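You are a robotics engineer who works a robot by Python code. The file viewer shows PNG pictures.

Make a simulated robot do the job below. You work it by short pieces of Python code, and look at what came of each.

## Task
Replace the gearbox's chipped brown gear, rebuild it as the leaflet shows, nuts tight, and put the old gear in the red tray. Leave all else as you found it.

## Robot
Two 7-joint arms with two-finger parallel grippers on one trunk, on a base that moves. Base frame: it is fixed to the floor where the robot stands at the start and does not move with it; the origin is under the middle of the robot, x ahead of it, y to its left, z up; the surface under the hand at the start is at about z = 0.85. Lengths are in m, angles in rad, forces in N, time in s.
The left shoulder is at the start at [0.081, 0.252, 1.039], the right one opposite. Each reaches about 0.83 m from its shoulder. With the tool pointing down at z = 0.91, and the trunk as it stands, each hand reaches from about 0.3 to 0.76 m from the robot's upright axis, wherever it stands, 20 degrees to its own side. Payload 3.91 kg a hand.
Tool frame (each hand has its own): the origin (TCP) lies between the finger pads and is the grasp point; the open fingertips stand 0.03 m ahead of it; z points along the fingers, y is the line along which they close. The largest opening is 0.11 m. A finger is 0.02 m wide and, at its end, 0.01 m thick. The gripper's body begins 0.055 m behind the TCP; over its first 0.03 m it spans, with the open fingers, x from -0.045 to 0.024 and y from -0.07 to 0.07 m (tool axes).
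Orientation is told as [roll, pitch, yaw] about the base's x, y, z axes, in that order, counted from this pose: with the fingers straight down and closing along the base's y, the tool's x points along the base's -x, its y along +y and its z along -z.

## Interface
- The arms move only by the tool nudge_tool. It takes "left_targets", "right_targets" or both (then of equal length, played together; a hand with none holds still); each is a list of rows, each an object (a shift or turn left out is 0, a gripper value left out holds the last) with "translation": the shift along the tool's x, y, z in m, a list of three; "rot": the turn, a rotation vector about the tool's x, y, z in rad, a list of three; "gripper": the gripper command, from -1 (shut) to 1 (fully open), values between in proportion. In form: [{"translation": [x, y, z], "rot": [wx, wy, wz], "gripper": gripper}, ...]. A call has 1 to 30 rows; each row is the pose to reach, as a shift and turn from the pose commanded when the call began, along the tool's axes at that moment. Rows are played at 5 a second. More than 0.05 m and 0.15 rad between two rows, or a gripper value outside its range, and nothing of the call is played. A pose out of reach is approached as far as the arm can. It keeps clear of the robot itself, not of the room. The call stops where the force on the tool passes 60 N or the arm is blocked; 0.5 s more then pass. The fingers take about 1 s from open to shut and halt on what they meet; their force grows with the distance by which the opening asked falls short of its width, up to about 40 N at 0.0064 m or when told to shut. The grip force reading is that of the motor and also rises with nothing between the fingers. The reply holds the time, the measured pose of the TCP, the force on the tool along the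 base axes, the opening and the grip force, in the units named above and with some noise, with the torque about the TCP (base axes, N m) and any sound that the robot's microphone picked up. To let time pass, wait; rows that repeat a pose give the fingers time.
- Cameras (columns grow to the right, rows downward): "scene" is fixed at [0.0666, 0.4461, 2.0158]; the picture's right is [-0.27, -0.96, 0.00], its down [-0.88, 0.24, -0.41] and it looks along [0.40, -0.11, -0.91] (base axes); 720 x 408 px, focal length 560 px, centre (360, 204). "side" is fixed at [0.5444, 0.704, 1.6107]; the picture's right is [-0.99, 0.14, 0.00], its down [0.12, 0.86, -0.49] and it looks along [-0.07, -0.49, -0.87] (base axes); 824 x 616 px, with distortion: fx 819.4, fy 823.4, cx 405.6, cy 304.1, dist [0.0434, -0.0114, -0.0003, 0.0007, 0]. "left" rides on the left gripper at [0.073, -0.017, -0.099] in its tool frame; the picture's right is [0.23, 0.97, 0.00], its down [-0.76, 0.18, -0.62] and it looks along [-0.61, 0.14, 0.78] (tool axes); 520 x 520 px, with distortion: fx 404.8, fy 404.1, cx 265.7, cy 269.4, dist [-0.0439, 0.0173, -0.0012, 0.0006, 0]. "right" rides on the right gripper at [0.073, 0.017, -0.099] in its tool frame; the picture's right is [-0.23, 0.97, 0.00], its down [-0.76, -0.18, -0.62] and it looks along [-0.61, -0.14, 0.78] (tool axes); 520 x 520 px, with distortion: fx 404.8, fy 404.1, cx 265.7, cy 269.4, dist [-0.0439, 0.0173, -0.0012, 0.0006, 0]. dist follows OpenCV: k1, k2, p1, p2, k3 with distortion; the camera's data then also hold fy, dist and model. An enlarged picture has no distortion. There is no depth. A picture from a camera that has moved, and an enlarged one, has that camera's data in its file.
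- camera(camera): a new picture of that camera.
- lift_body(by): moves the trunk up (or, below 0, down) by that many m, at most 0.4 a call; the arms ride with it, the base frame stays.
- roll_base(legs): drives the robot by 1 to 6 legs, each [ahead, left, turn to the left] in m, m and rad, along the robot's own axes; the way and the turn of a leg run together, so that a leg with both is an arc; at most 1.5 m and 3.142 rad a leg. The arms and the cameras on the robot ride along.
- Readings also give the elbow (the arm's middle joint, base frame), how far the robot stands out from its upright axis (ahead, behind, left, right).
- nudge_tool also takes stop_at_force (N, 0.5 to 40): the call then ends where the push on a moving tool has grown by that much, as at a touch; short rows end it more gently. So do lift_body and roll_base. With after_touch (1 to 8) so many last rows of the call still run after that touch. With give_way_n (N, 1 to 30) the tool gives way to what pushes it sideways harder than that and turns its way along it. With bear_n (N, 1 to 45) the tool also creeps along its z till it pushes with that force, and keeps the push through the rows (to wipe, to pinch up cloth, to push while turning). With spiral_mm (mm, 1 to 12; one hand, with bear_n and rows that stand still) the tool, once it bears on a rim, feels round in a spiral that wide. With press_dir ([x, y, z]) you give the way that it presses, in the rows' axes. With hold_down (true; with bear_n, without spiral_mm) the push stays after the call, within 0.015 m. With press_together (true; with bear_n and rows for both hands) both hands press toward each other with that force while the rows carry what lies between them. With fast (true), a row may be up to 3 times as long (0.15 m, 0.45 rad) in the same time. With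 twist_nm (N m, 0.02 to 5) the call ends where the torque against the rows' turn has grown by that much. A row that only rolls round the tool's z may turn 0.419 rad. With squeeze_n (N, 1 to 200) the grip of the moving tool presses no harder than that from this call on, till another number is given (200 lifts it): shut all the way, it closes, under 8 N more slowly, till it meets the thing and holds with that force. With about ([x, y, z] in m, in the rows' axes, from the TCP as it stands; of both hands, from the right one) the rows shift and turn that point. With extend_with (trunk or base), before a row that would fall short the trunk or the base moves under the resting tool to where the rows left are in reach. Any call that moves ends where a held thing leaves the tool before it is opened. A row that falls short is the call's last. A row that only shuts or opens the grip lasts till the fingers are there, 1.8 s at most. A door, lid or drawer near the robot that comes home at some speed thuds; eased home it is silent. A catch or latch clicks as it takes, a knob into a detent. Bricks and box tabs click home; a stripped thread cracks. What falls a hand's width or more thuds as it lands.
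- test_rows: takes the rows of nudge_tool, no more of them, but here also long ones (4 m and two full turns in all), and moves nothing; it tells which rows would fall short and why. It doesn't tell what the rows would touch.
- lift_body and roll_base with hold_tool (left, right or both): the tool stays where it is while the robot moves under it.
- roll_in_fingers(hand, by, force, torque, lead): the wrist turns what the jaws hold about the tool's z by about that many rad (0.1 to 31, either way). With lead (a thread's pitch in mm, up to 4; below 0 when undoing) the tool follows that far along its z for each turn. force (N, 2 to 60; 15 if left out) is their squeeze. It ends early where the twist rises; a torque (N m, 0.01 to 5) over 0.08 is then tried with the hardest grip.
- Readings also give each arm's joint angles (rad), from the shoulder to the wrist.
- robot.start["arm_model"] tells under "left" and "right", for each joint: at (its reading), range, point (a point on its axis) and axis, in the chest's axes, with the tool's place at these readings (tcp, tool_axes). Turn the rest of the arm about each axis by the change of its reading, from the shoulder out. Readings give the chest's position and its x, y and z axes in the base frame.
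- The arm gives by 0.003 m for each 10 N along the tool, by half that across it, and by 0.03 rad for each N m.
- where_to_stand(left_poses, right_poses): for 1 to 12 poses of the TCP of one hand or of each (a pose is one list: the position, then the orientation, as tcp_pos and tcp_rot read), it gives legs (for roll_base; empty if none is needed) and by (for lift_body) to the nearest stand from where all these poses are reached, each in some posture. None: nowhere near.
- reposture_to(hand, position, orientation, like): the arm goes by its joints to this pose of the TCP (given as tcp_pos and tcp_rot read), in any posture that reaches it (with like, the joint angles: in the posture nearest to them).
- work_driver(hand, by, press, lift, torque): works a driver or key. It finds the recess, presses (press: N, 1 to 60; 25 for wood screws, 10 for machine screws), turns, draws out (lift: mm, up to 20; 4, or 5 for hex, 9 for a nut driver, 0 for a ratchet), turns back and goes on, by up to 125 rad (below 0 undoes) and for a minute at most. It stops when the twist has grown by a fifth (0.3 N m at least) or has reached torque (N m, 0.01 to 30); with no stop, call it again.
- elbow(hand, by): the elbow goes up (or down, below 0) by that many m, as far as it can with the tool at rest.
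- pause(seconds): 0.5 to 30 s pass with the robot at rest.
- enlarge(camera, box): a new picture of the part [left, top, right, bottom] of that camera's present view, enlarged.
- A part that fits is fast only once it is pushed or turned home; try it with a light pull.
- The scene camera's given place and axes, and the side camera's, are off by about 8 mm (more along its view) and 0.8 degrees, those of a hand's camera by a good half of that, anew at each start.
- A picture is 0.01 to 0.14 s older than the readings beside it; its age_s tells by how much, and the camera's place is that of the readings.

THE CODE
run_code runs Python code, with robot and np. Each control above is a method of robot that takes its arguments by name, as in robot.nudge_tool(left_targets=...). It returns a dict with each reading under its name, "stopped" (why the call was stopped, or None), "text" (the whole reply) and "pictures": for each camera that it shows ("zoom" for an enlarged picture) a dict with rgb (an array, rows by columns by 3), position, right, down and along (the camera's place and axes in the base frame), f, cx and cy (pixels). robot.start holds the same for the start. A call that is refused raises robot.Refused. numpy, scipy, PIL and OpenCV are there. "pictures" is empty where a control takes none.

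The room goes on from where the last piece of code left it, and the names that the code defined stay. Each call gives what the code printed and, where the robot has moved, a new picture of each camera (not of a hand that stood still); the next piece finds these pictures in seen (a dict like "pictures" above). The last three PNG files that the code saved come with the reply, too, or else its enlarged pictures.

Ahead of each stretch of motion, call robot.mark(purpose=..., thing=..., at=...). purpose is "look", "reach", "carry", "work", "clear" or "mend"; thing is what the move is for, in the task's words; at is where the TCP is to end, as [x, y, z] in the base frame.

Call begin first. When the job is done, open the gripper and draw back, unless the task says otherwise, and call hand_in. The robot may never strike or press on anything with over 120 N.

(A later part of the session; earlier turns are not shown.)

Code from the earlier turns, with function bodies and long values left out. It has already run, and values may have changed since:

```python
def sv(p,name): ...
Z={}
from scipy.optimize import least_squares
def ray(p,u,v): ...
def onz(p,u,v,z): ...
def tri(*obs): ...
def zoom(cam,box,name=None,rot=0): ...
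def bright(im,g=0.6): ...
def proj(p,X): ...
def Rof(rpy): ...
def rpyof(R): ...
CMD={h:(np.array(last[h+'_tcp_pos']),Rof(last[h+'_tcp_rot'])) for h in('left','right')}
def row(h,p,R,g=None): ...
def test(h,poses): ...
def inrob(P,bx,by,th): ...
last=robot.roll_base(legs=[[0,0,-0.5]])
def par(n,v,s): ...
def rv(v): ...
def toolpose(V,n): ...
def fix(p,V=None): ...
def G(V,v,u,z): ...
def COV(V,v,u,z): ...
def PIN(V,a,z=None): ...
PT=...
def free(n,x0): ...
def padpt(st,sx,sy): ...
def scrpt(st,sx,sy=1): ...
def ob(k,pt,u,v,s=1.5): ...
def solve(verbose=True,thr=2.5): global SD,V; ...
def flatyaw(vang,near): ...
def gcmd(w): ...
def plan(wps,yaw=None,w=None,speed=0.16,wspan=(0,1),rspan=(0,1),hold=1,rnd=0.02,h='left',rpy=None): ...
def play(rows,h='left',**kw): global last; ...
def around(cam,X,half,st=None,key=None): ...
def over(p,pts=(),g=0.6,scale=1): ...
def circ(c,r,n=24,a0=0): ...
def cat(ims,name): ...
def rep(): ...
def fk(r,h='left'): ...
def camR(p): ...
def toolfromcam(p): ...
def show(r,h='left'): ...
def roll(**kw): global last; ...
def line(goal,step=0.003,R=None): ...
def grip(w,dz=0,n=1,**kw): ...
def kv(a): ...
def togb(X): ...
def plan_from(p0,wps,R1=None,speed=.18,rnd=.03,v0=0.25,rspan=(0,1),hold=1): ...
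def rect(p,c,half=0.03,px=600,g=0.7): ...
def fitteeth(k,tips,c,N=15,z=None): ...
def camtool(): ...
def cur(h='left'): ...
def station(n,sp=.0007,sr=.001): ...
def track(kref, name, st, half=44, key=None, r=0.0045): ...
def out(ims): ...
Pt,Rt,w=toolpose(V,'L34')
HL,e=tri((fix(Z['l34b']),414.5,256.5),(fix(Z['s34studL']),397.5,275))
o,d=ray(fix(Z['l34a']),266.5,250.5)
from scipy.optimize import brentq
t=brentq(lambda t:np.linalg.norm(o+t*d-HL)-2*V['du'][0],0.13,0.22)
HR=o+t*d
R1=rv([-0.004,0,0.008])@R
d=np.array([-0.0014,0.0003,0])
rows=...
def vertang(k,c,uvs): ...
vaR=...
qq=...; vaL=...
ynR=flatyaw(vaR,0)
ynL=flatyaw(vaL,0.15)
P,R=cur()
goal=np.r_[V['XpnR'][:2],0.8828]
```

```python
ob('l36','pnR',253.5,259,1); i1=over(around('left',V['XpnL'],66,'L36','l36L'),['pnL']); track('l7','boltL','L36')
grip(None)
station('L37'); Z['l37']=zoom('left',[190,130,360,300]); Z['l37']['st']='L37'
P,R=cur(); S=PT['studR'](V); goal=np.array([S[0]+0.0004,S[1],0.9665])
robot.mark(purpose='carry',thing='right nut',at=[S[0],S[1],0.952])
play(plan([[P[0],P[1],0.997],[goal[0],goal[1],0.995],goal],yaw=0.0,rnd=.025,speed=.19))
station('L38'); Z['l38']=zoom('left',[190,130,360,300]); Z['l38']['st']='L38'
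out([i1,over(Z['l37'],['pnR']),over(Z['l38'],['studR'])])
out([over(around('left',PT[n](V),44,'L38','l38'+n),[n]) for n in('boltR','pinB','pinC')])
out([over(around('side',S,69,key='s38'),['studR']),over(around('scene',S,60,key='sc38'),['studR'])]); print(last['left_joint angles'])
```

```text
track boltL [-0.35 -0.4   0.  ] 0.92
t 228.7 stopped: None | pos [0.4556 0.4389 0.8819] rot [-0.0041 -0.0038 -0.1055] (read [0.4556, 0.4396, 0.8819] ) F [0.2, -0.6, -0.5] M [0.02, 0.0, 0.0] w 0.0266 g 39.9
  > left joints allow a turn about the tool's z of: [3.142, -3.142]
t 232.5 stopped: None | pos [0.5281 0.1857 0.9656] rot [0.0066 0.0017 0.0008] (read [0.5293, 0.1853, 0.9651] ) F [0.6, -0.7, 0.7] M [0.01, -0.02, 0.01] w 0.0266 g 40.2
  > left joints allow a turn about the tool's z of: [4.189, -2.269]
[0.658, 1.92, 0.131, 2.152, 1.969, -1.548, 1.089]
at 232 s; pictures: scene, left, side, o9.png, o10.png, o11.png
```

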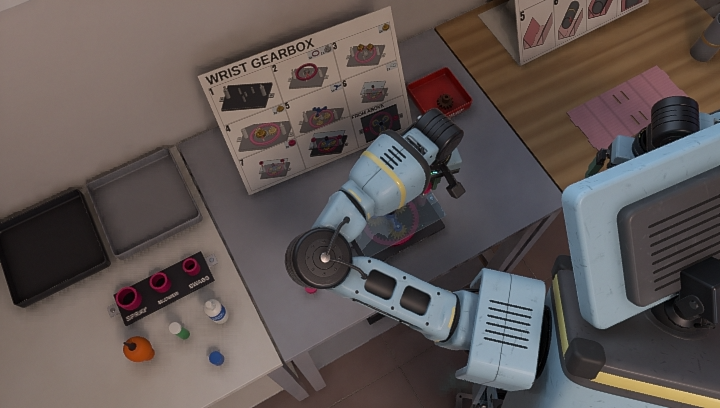

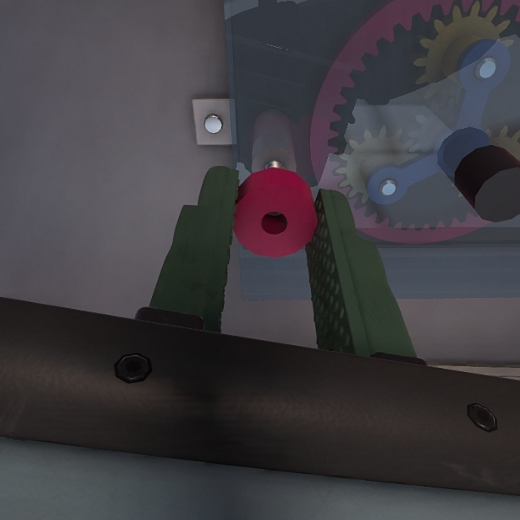

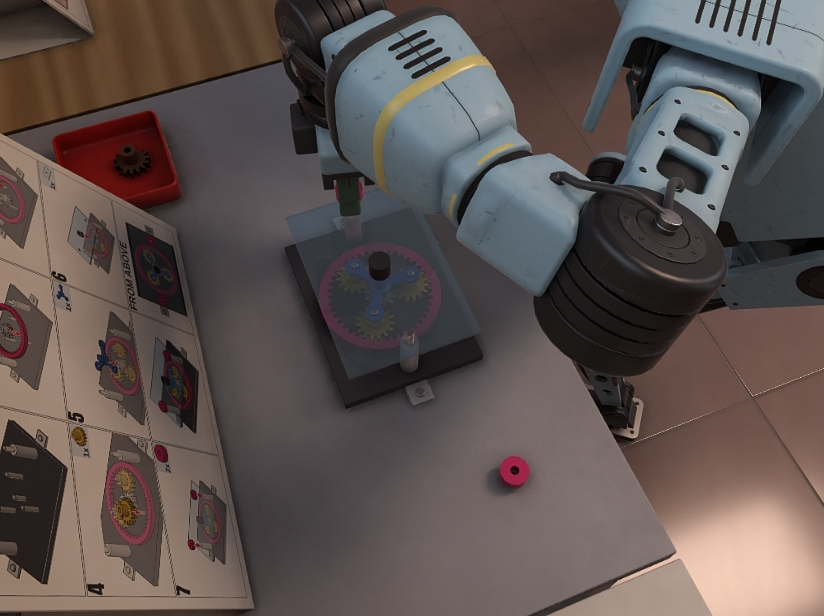

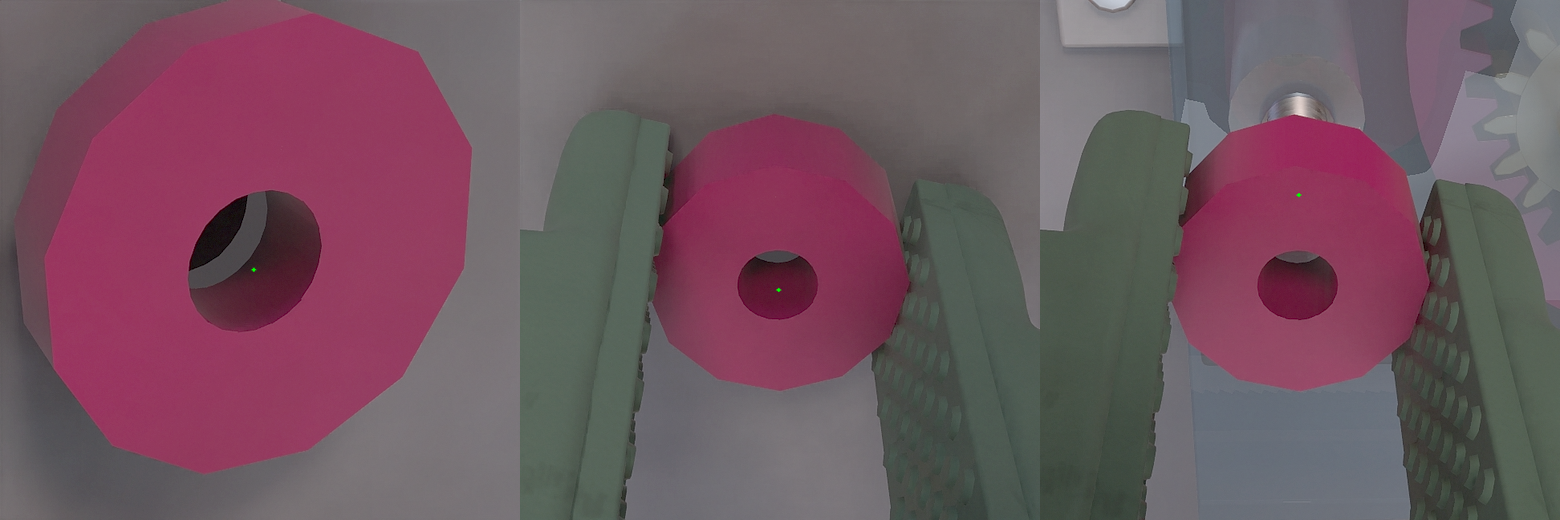

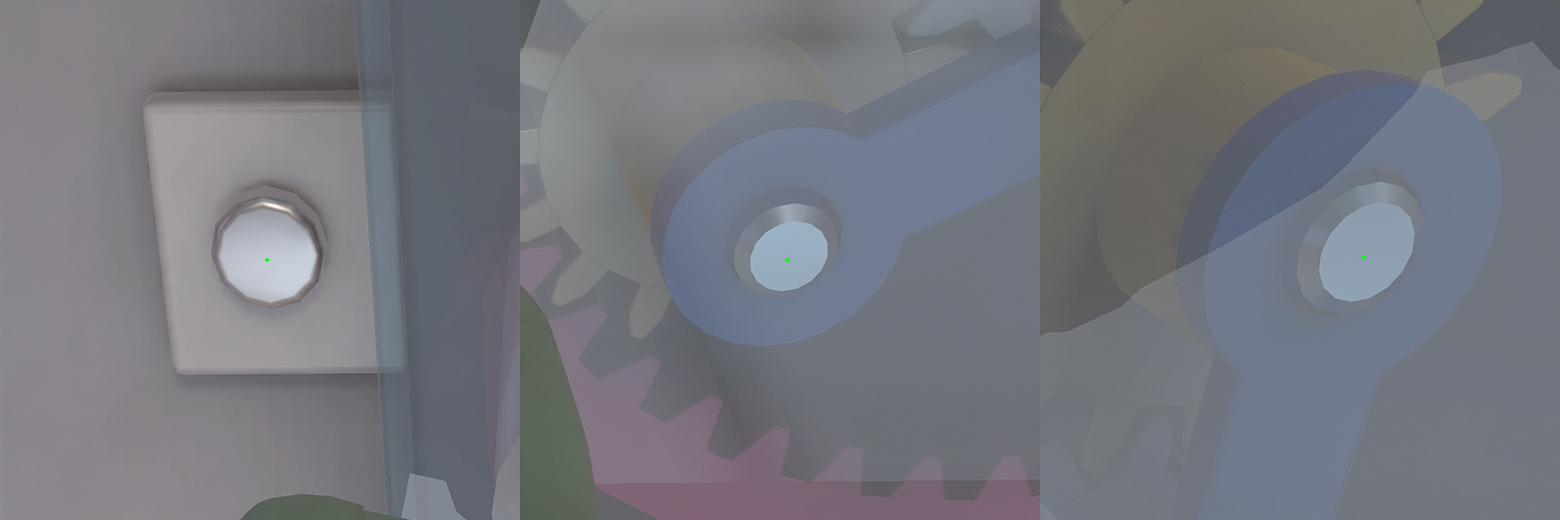

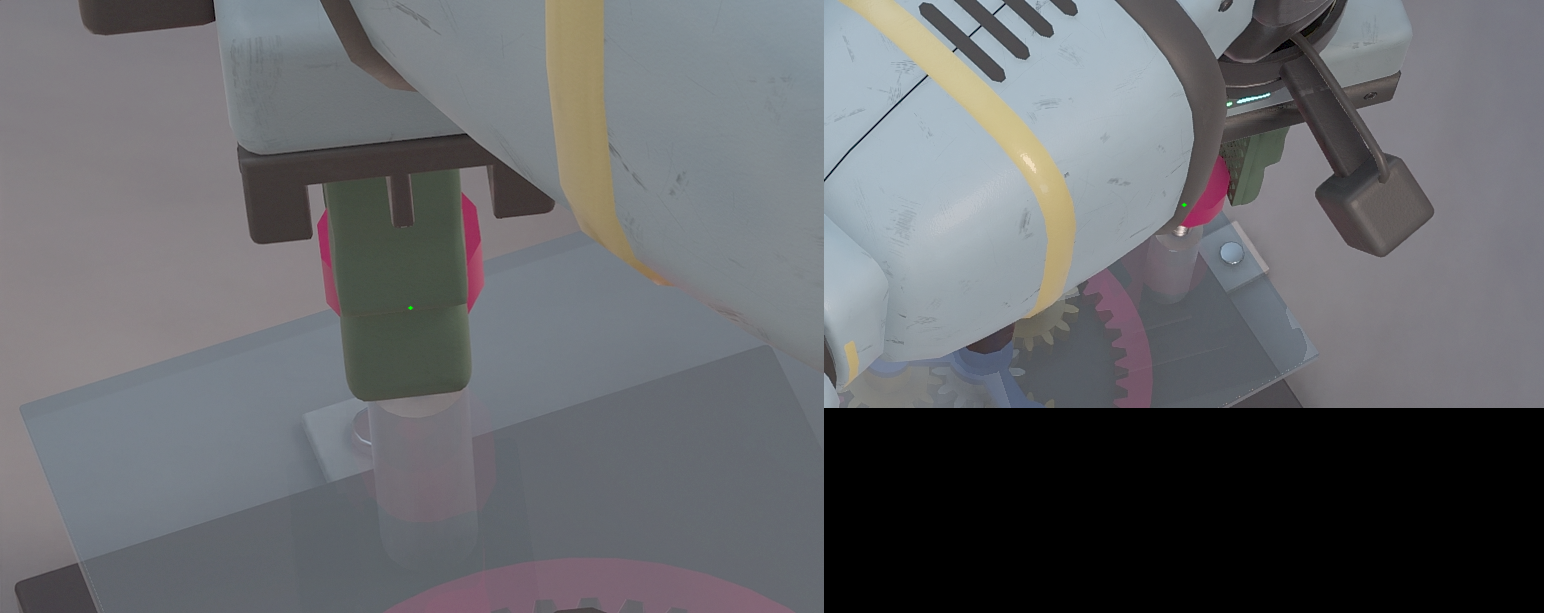

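```python
ob('l36L','pnL',255,261,1.5); ob('l38boltR','boltR',267,253,2); ob('l38pinB','pinB',789-520,256,1.5); ob('l38pinC','pinC',1367-1040,251.5,1.5)
solve(False); print(V['XpnR'],V['XpnL'])
def nut_in_tool(k,st,verts,r=0.0140):
    Pt,Rt,w=toolpose(V,st); q=fix(Z[k]); rays=[ray(q,*uv) for uv in verts]; rays=[(Rt.T@(o-Pt),Rt.T@d) for o,d in rays]
    f=lambda x:[np.linalg.norm((o+d*(x[2]-o[2])/d[2])[:2]-x[:2])-r for o,d in rays]
    return least_squares(lambda x:np.array(f(x))*1e3,[0,0,.016]).x
Pt,Rt,w=toolpose(V,'L37'); c=onz(fix(Z['l37']),777.5-520,285,V['XpnR'][2]); print('by height',Rt.T@(c-Pt), V['sp_L36'],V['sp_L37'])
n_tool=Rt.T@(c-Pt)
vs=[(u-1040,v) for u,v in[(1295,167),(1360,180),(1410,224),(1429,282),(1412,337),(1363,376),(1299,391),(1236,379),(1188,341),(1168,287),(1184,229),(1231,184)]]
print('by size',nut_in_tool('l38','L38',vs))
Pt,Rt,w=toolpose(V,'L38'); print(Pt,rpyof(Rt)); top=Pt+Rt@n_tool
print('bottom - stud top',Pt+Rt@(n_tool+[0,0,.0155])-PT['studR'](V))
a0=rpyof(Rt)[2]+np.pi/12
out([over(Z['s38'],[circ(top,.014,12,a0),circ(top-[0,0,.012],.014,12,a0)],scale=3)[400:1300,750:1700],over(Z['l38'],[circ(top,.014,12,a0),circ(G(V,0,-V['du'],.0495),.009,24)],scale=1.8)])
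```

```text
rms 0.5458206841335919
[0.4552 0.439  0.866 ] [0.4052 0.4703 0.8658]
by height [0.0009 0.     0.0159] [-0.0001  0.0005  0.0001] [-0.0006  0.0002  0.0002]
by size [0.0005 0.0002 0.0161]
[0.5284 0.1857 0.9655] [0.0065 0.0014 0.0013]
bottom - stud top [ 0.0008 -0.0002  0.0043]
at 232 s; pictures: o12.png
```

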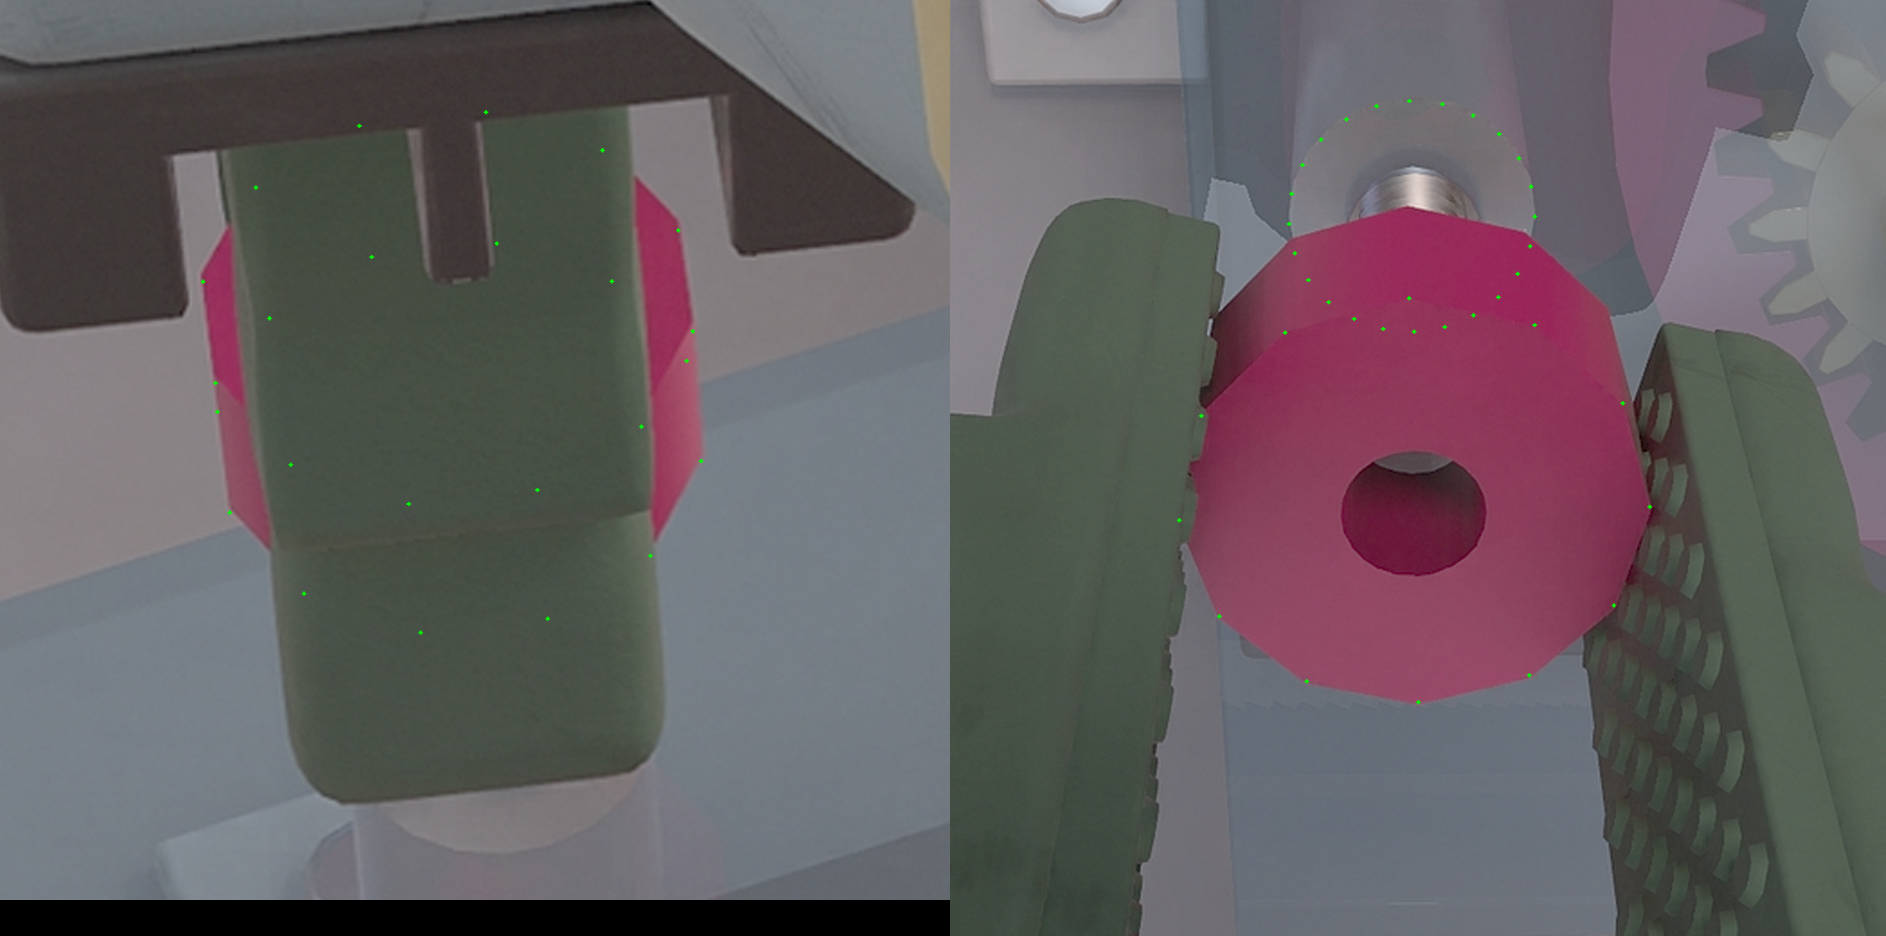

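```python
P,R=cur(); CMD['left']=(P,R)
R1=rv([-0.004,0,0])@R; d=np.array([-0.0006,0.0003,0])
rows=[row('left',P+d+[0,0,-z],R1) for z in np.r_[0.001,np.arange(0.003,0.0215,0.002)]]
play(rows,stop_at_force=5)
station('L39'); Z['l39']=zoom('left',[190,130,360,300]); Z['l39']['st']='L39'
for n in('boltR','pinB','pinC'): track('l38'+n,n,'L39')
solve(False); Pt,Rt,w=toolpose(V,'L39'); print('nut top - tight top',Pt+Rt@n_tool-PT['nutR'](V))
out([over(Z['l39'],['studR']),over(around('side',S,69,key='s39'),['studR'])])
```

```text
t 234.9 stopped: stopped in row 10 (left hand): the force on the tool changed by as much as was asked; the commanded pose now lies on the row's line, as far along as the tool got | pos [0.5274 0.1865 0.953 ] rot [-0.0004  0.0061  0.0018] (read [0.5278, 0.1869, 0.9536] ) F [-2.7, 0.6, 0.6] M [0.03, 0.01, -0.02] w 0.0266 g 40.2
  > left joints allow a turn about the tool's z of: [4.189, -2.269]
  > stopped in row 10 (left hand): the force on the tool changed by as much as was asked; the commanded pose now lies on the row's line, as far along as the tool got
 track boltR [-0.45  0.3   0.  ] 0.96
 track pinB [-0.2  0.7  0. ] 0.94
 track pinC [-0.45  0.8   0.  ] 0.87
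rms 0.5430464046738519
nut top - tight top [ 0.0002 -0.      0.0048]
at 235 s; pictures: scene, left, side, o13.png
```

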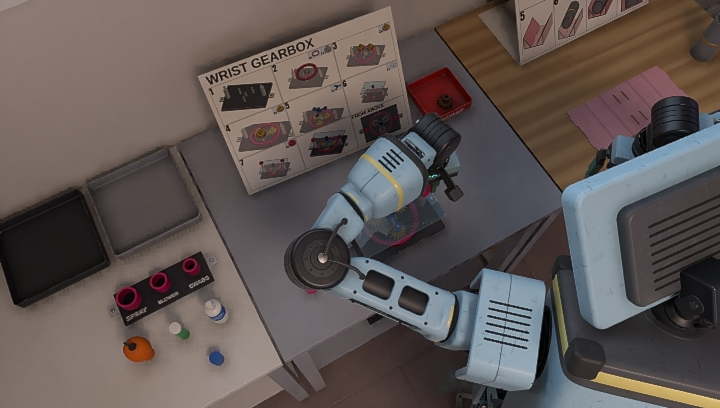

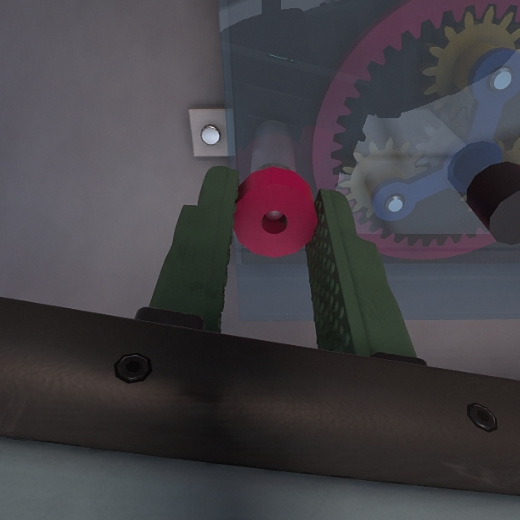

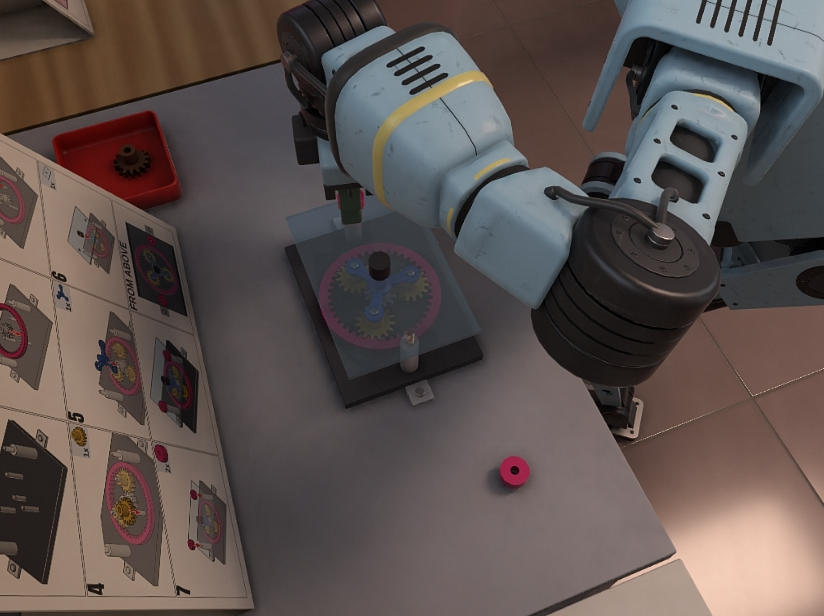

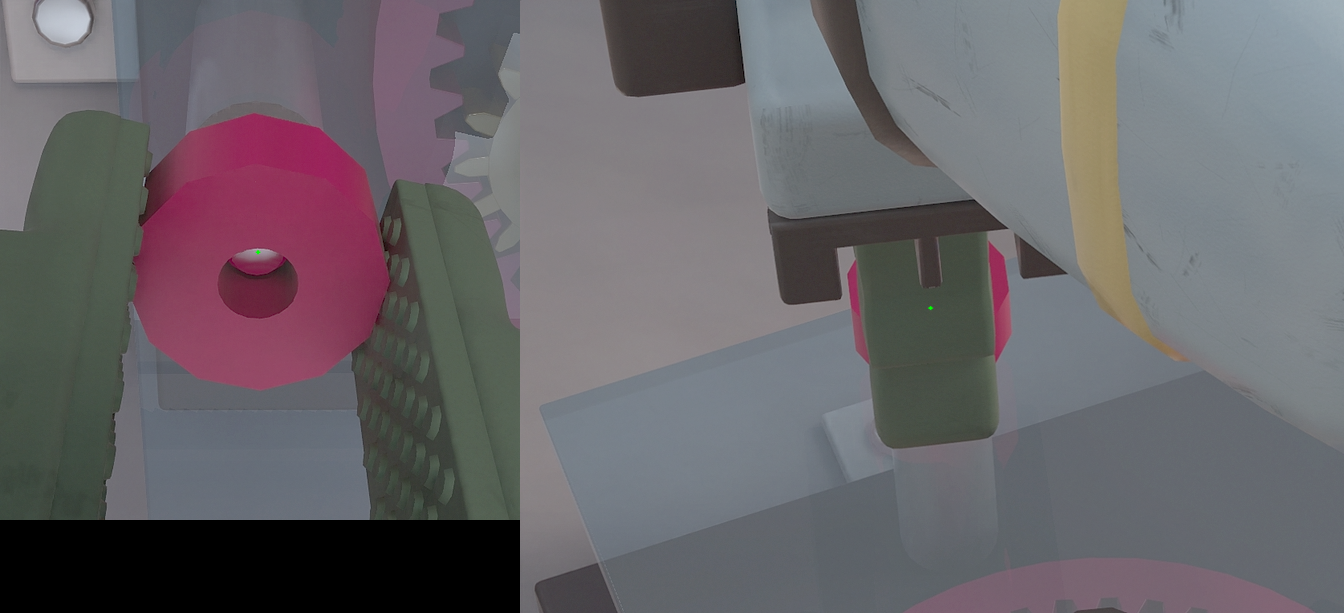

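```python
robot.mark(purpose='work',thing='right nut',at=[S[0],S[1],0.948])
roll(by=31,force=20,torque=0.5,lead=1.15)
station('L40'); Z['l40']=zoom('left',[190,130,360,300]); Z['l40']['st']='L40'
out([over(Z['l40'],['studR','nutR']),over(Z['l3']),over(around('side',S,69,key='s40'),['nutR'])]); print(last['left_joint angles'])
```

```text
t 298.3 stopped: the twist at the wrist rose to the torque asked for | pos [0.5265 0.186  0.9458] rot [-0.003   0.0048 -0.8708] (read [0.5272, 0.1858, 0.946] ) F [-0.7, 0.3, -0.3] M [0.0, 0.0, -0.02] w 0.0418 g 0.0
  > fingers rolled: 25.901
  > strokes: 11
  > stopped: the twist at the wrist rose to the torque asked for
[0.663, 1.885, 0.087, 2.18, 1.922, -1.525, 0.234]
at 298 s; pictures: scene, left, side, o14.png
```

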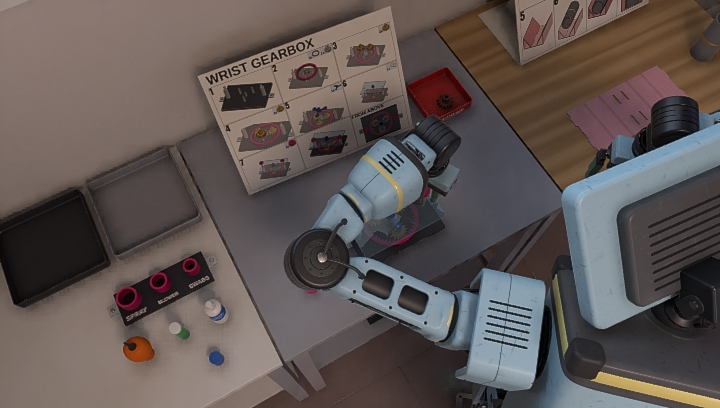

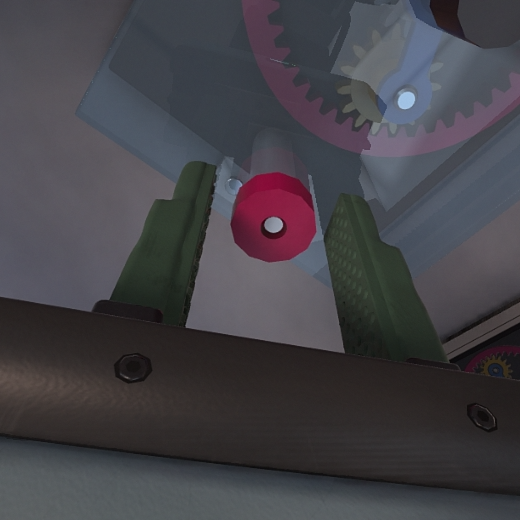

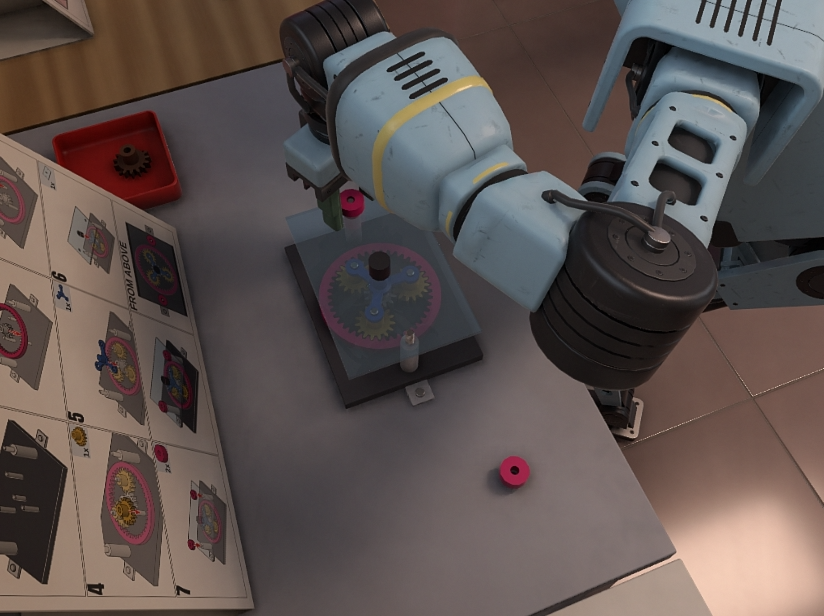

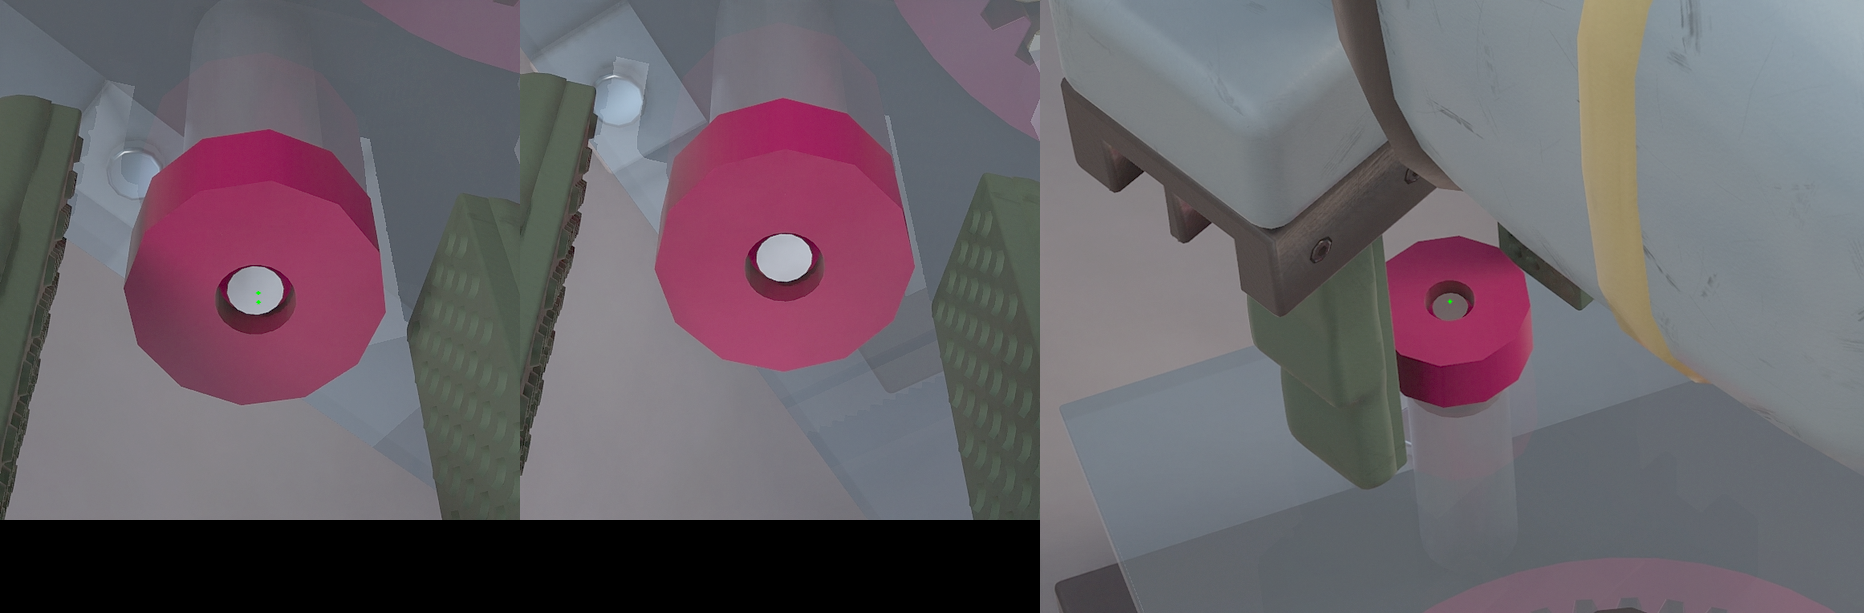

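```python
P,R=cur(); ynL=flatyaw(vaL,-0.1)
goal=np.r_[V['XpnL'][:2],0.8828]
rows=plan([[P[0],P[1],0.995],[goal[0],goal[1],0.99],goal],yaw=ynL,rspan=(.08,.8),rnd=.025,speed=.2)
t=robot.test_rows(left_targets=rows)['text']; print(ynL,t)
if 'every row' in t:
    robot.mark(purpose='reach',thing='left nut',at=goal.tolist())
    play(rows); print(last['left_joint angles'])
    station('L41'); Z['l41']=zoom('left',[190,130,360,300]); Z['l41']['st']='L41'
    out([over(Z['l41'],['pnL']),over(zoom('side',[276,165,414,268]))[:,200:700],over(Z['s1'])[:,200:700]])
```

```text
-0.1565852807743195 every row is in reach
t 302.1 stopped: None | pos [0.4038 0.4693 0.8821] rot [ 0.0011  0.0045 -0.1551] (read [0.4049, 0.4692, 0.8828] ) F [0.2, -0.6, -0.4] M [0.02, 0.0, 0.0] w 0.0418 g 0.0
  > left joints allow a turn about the tool's z of: [2.967, -3.142]
[1.88, 2.477, -1.405, 2.147, 1.751, -1.447, 0.023]
at 302 s; pictures: scene, left, side, o15.png
```

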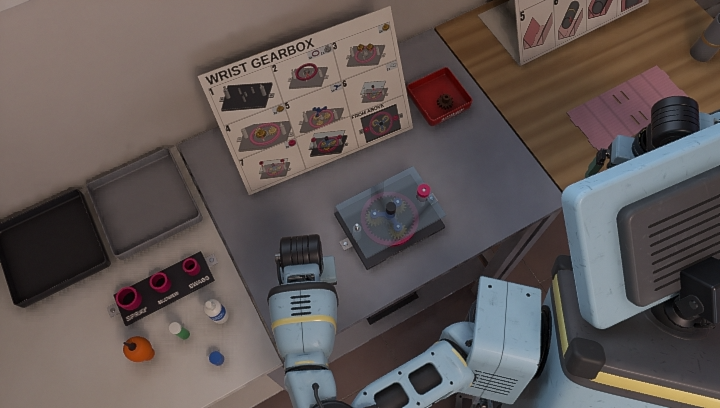

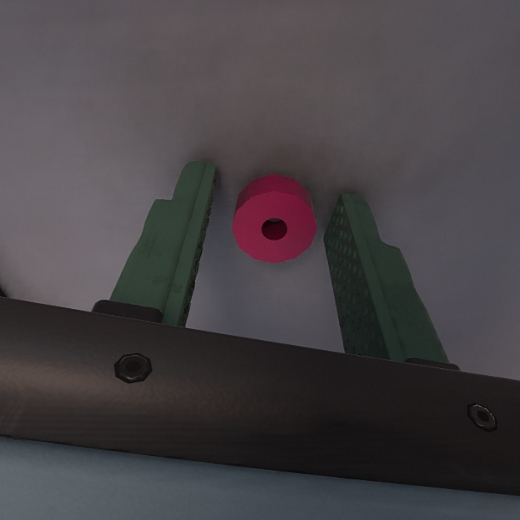

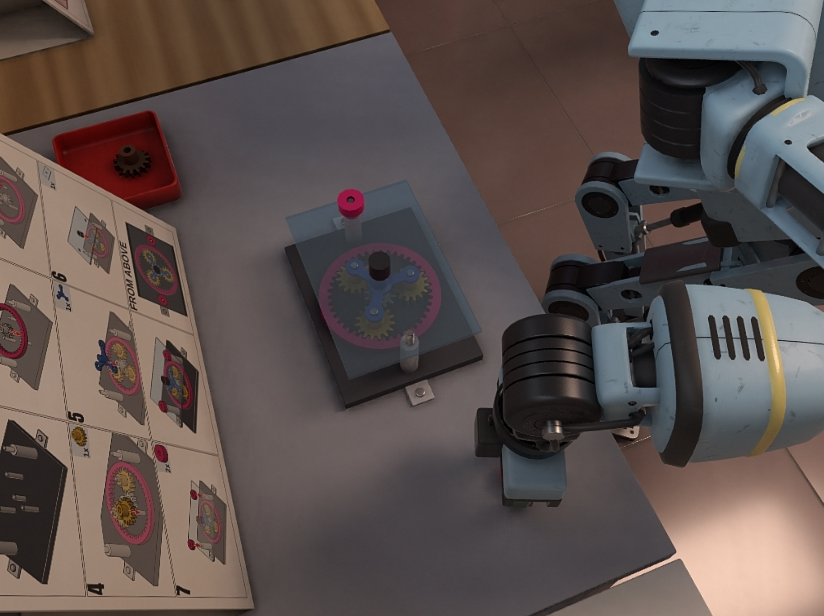

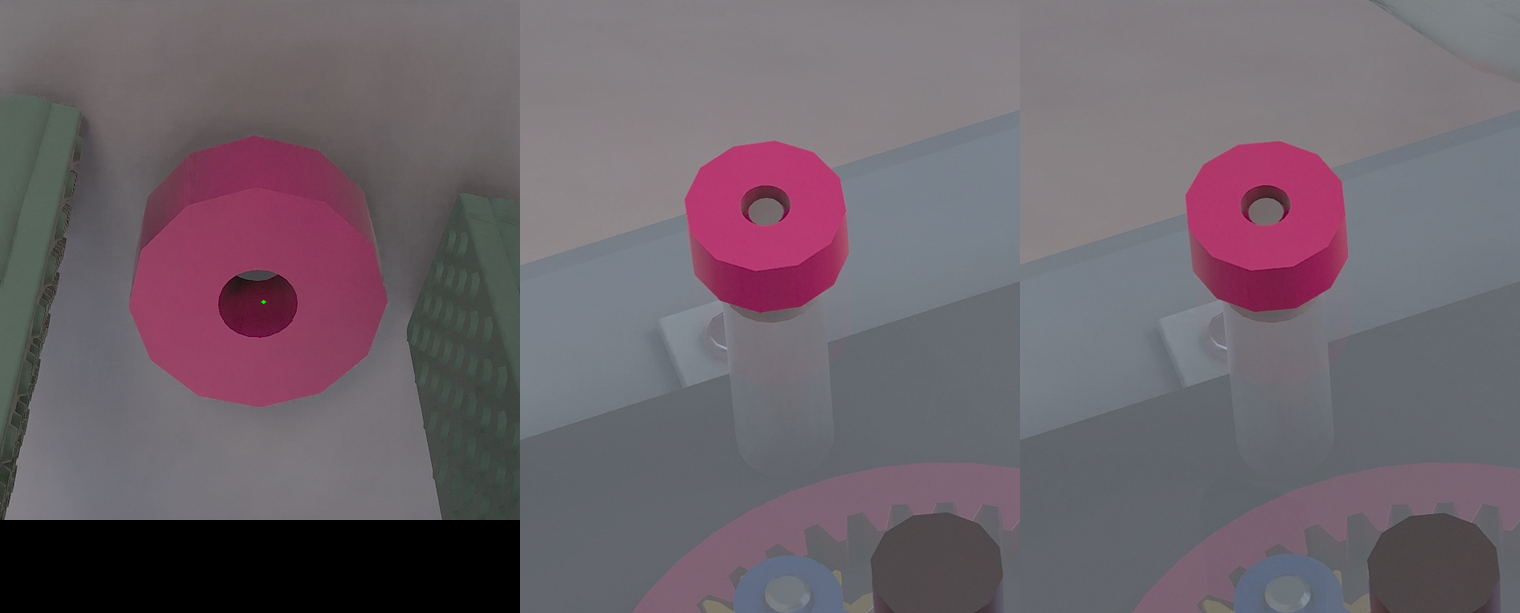

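```python
ob('l41','pnL',258,303.5,1)
P,R=cur(); CMD['left']=(P,R)
play([row('left',P+[0.0008,0,0],R,-1)])
station('L42'); Z['l42']=zoom('left',[190,130,360,300]); Z['l42']['st']='L42'
P,R=cur(); S=PT['studL'](V); goal=np.array([S[0]-0.0006,S[1],0.9665])
robot.mark(purpose='carry',thing='left nut',at=[S[0],S[1],0.953])
play(plan([[P[0],P[1],0.99],[goal[0],goal[1],0.99],goal],yaw=0.0,rnd=.025,speed=.17))
station('L43'); Z['l43']=zoom('left',[190,130,360,300]); Z['l43']['st']='L43'
out([over(Z['l42'],['pnL']),over(Z['l43'],['studL']),over(around('side',S,69,key='s43'),['studL'])])
out([over(around('left',PT[n](V),44,'L43','l43'+n),[n]) for n in('boltL','pinA','pinC')]); print(last['left_joint angles'])
```

```text
t 302.6 stopped: None | pos [0.4042 0.4698 0.8835] rot [ 0.0011  0.004  -0.156 ] (read [0.4045, 0.4706, 0.8836] ) F [-0.2, 0.0, 0.7] M [0.0, 0.01, -0.01] w 0.0264 g 40.8
  > left joints allow a turn about the tool's z of: [2.967, -3.142]
t 305.5 stopped: None | pos [0.4877 0.3464 0.9664] rot [-0.0008 -0.0014  0.0003] (read [0.4885, 0.3466, 0.967] ) F [-0.4, 0.6, 0.6] M [-0.01, 0.03, 0.03] w 0.0264 g 39.9
  > left joints allow a turn about the tool's z of: [3.665, -2.618]
[1.559, 2.175, -0.843, 2.143, 1.96, -1.562, 0.592]
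at 305 s; pictures: scene, left, side, o16.png, o17.png
```

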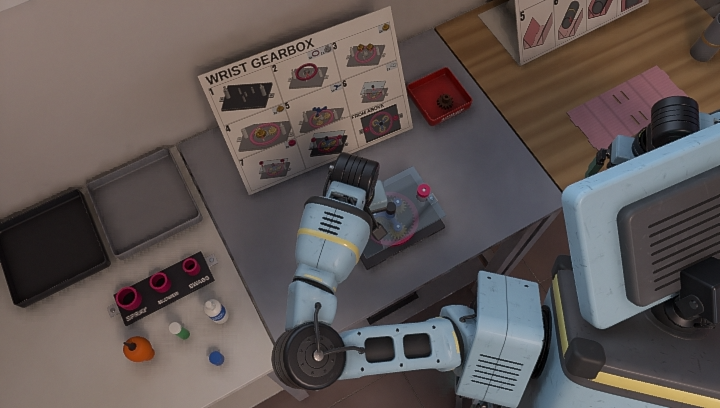

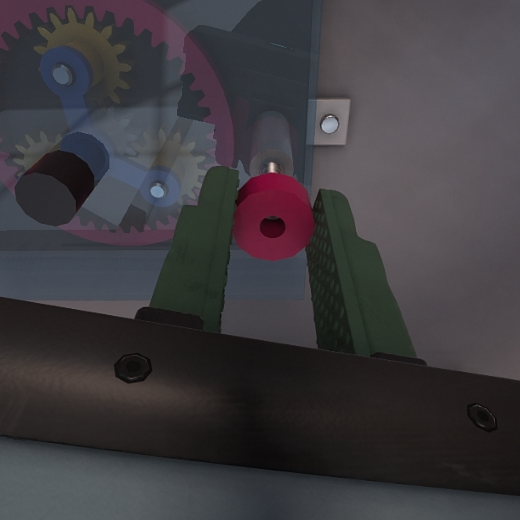

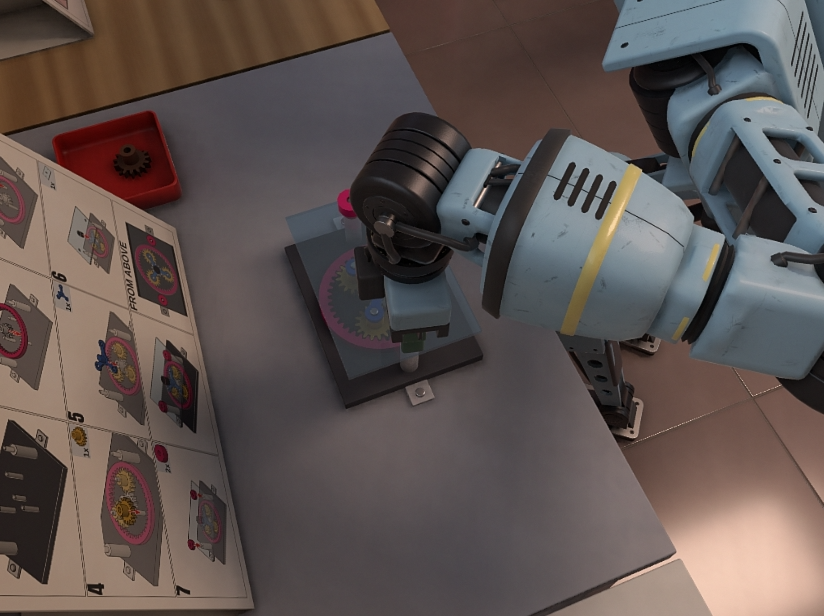

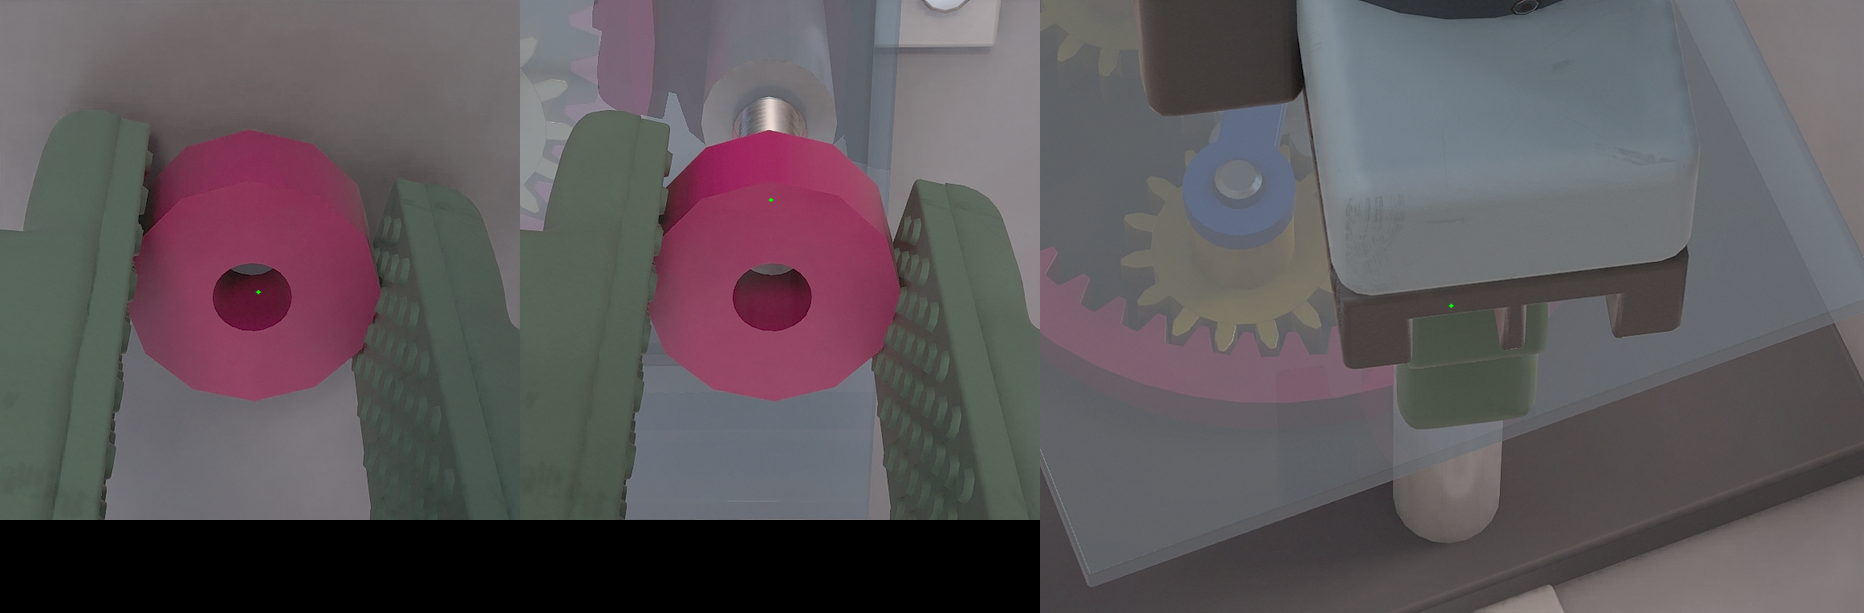

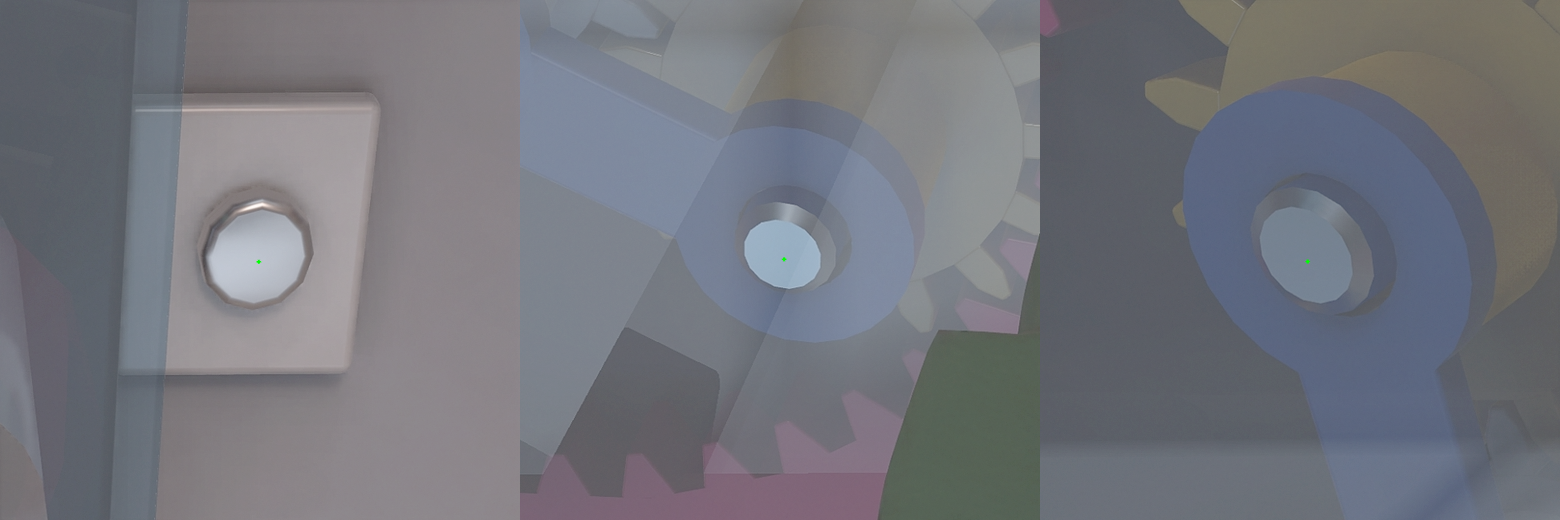

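```python
ob('l43boltL','boltL',258,255,2); ob('l43pinA','pinA',782.5-520,254,1.5); ob('l43pinC','pinC',1306-1040,255,1.5)
solve(False)
vs=[(u-520,v) for u,v in[(771,182),(835,196),(883,238),(900,296),(883,350),(836,388),(773,401),(711,388),(664,351)]]
a=nut_in_tool('l43','L43',vs); print('by size',a)
Pt,Rt,w=toolpose(V,'L42'); b=Rt.T@(onz(fix(Z['l42']),252,297,0.866)-Pt); print('by height',b)
n_tool=(a+b)/2
Pt,Rt,w=toolpose(V,'L43'); print(Pt,rpyof(Rt))
e=Pt+Rt@(n_tool+[0,0,.0155])-PT['studL'](V); print('bottom - stud top',e)
if np.linalg.norm(e[:2])<0.003 and e[2]>0.002:
    P,R=cur(); CMD['left']=(P,R); d=np.r_[-e[:2],0]
    rows=[row('left',P+d+[0,0,-z],R) for z in np.r_[0.0005,np.arange(0.002,0.0215,0.002)]]
    play(rows,stop_at_force=5)
    station('L44'); Z['l44']=zoom('left',[190,130,360,300]); Z['l44']['st']='L44'
    for n in('boltL','pinA','pinC'): track('l43'+n,n,'L44')
    solve(False); Pt,Rt,w=toolpose(V,'L44'); print('nut top - tight top',Pt+Rt@n_tool-PT['nutL'](V))
    out([over(Z['l44'],['studL'])])
```

```text
rms 0.5383282986201483
by size [-0.0017  0.0001  0.0171]
by height [-0.0017  0.0001  0.0175]
[0.488  0.3465 0.9666] [-0.0007 -0.0015  0.0001]
bottom - stud top [0.0021 0.0006 0.0039]
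t 307.9 stopped: stopped in row 10 (left hand): the force on the tool changed by as much as was asked; the commanded pose now lies on the row's line, as far along as the tool got | pos [0.4857 0.3458 0.9534] rot [-0.001  -0.0004 -0.0003] (read [0.4857, 0.3461, 0.953] ) F [0.2, 0.1, -0.1] M [0.0, 0.02, 0.0] w 0.0264 g 39.9
  > left joints allow a turn about the tool's z of: [3.665, -2.618]
  > stopped in row 10 (left hand): the force on the tool changed by as much as was asked; the commanded pose now lies on the row's line, as far along as the tool got
 track boltL [-0.7 -0.2  0. ] 0.96
 track pinA [-0.65 -0.05  0.  ] 0.92
 track pinC [-0.65  0.05  0.  ] 0.94
rms 0.5346814379752354
nut top - tight top [0.0002 0.     0.0047]
at 308 s; pictures: scene, left, side, o18.png
```

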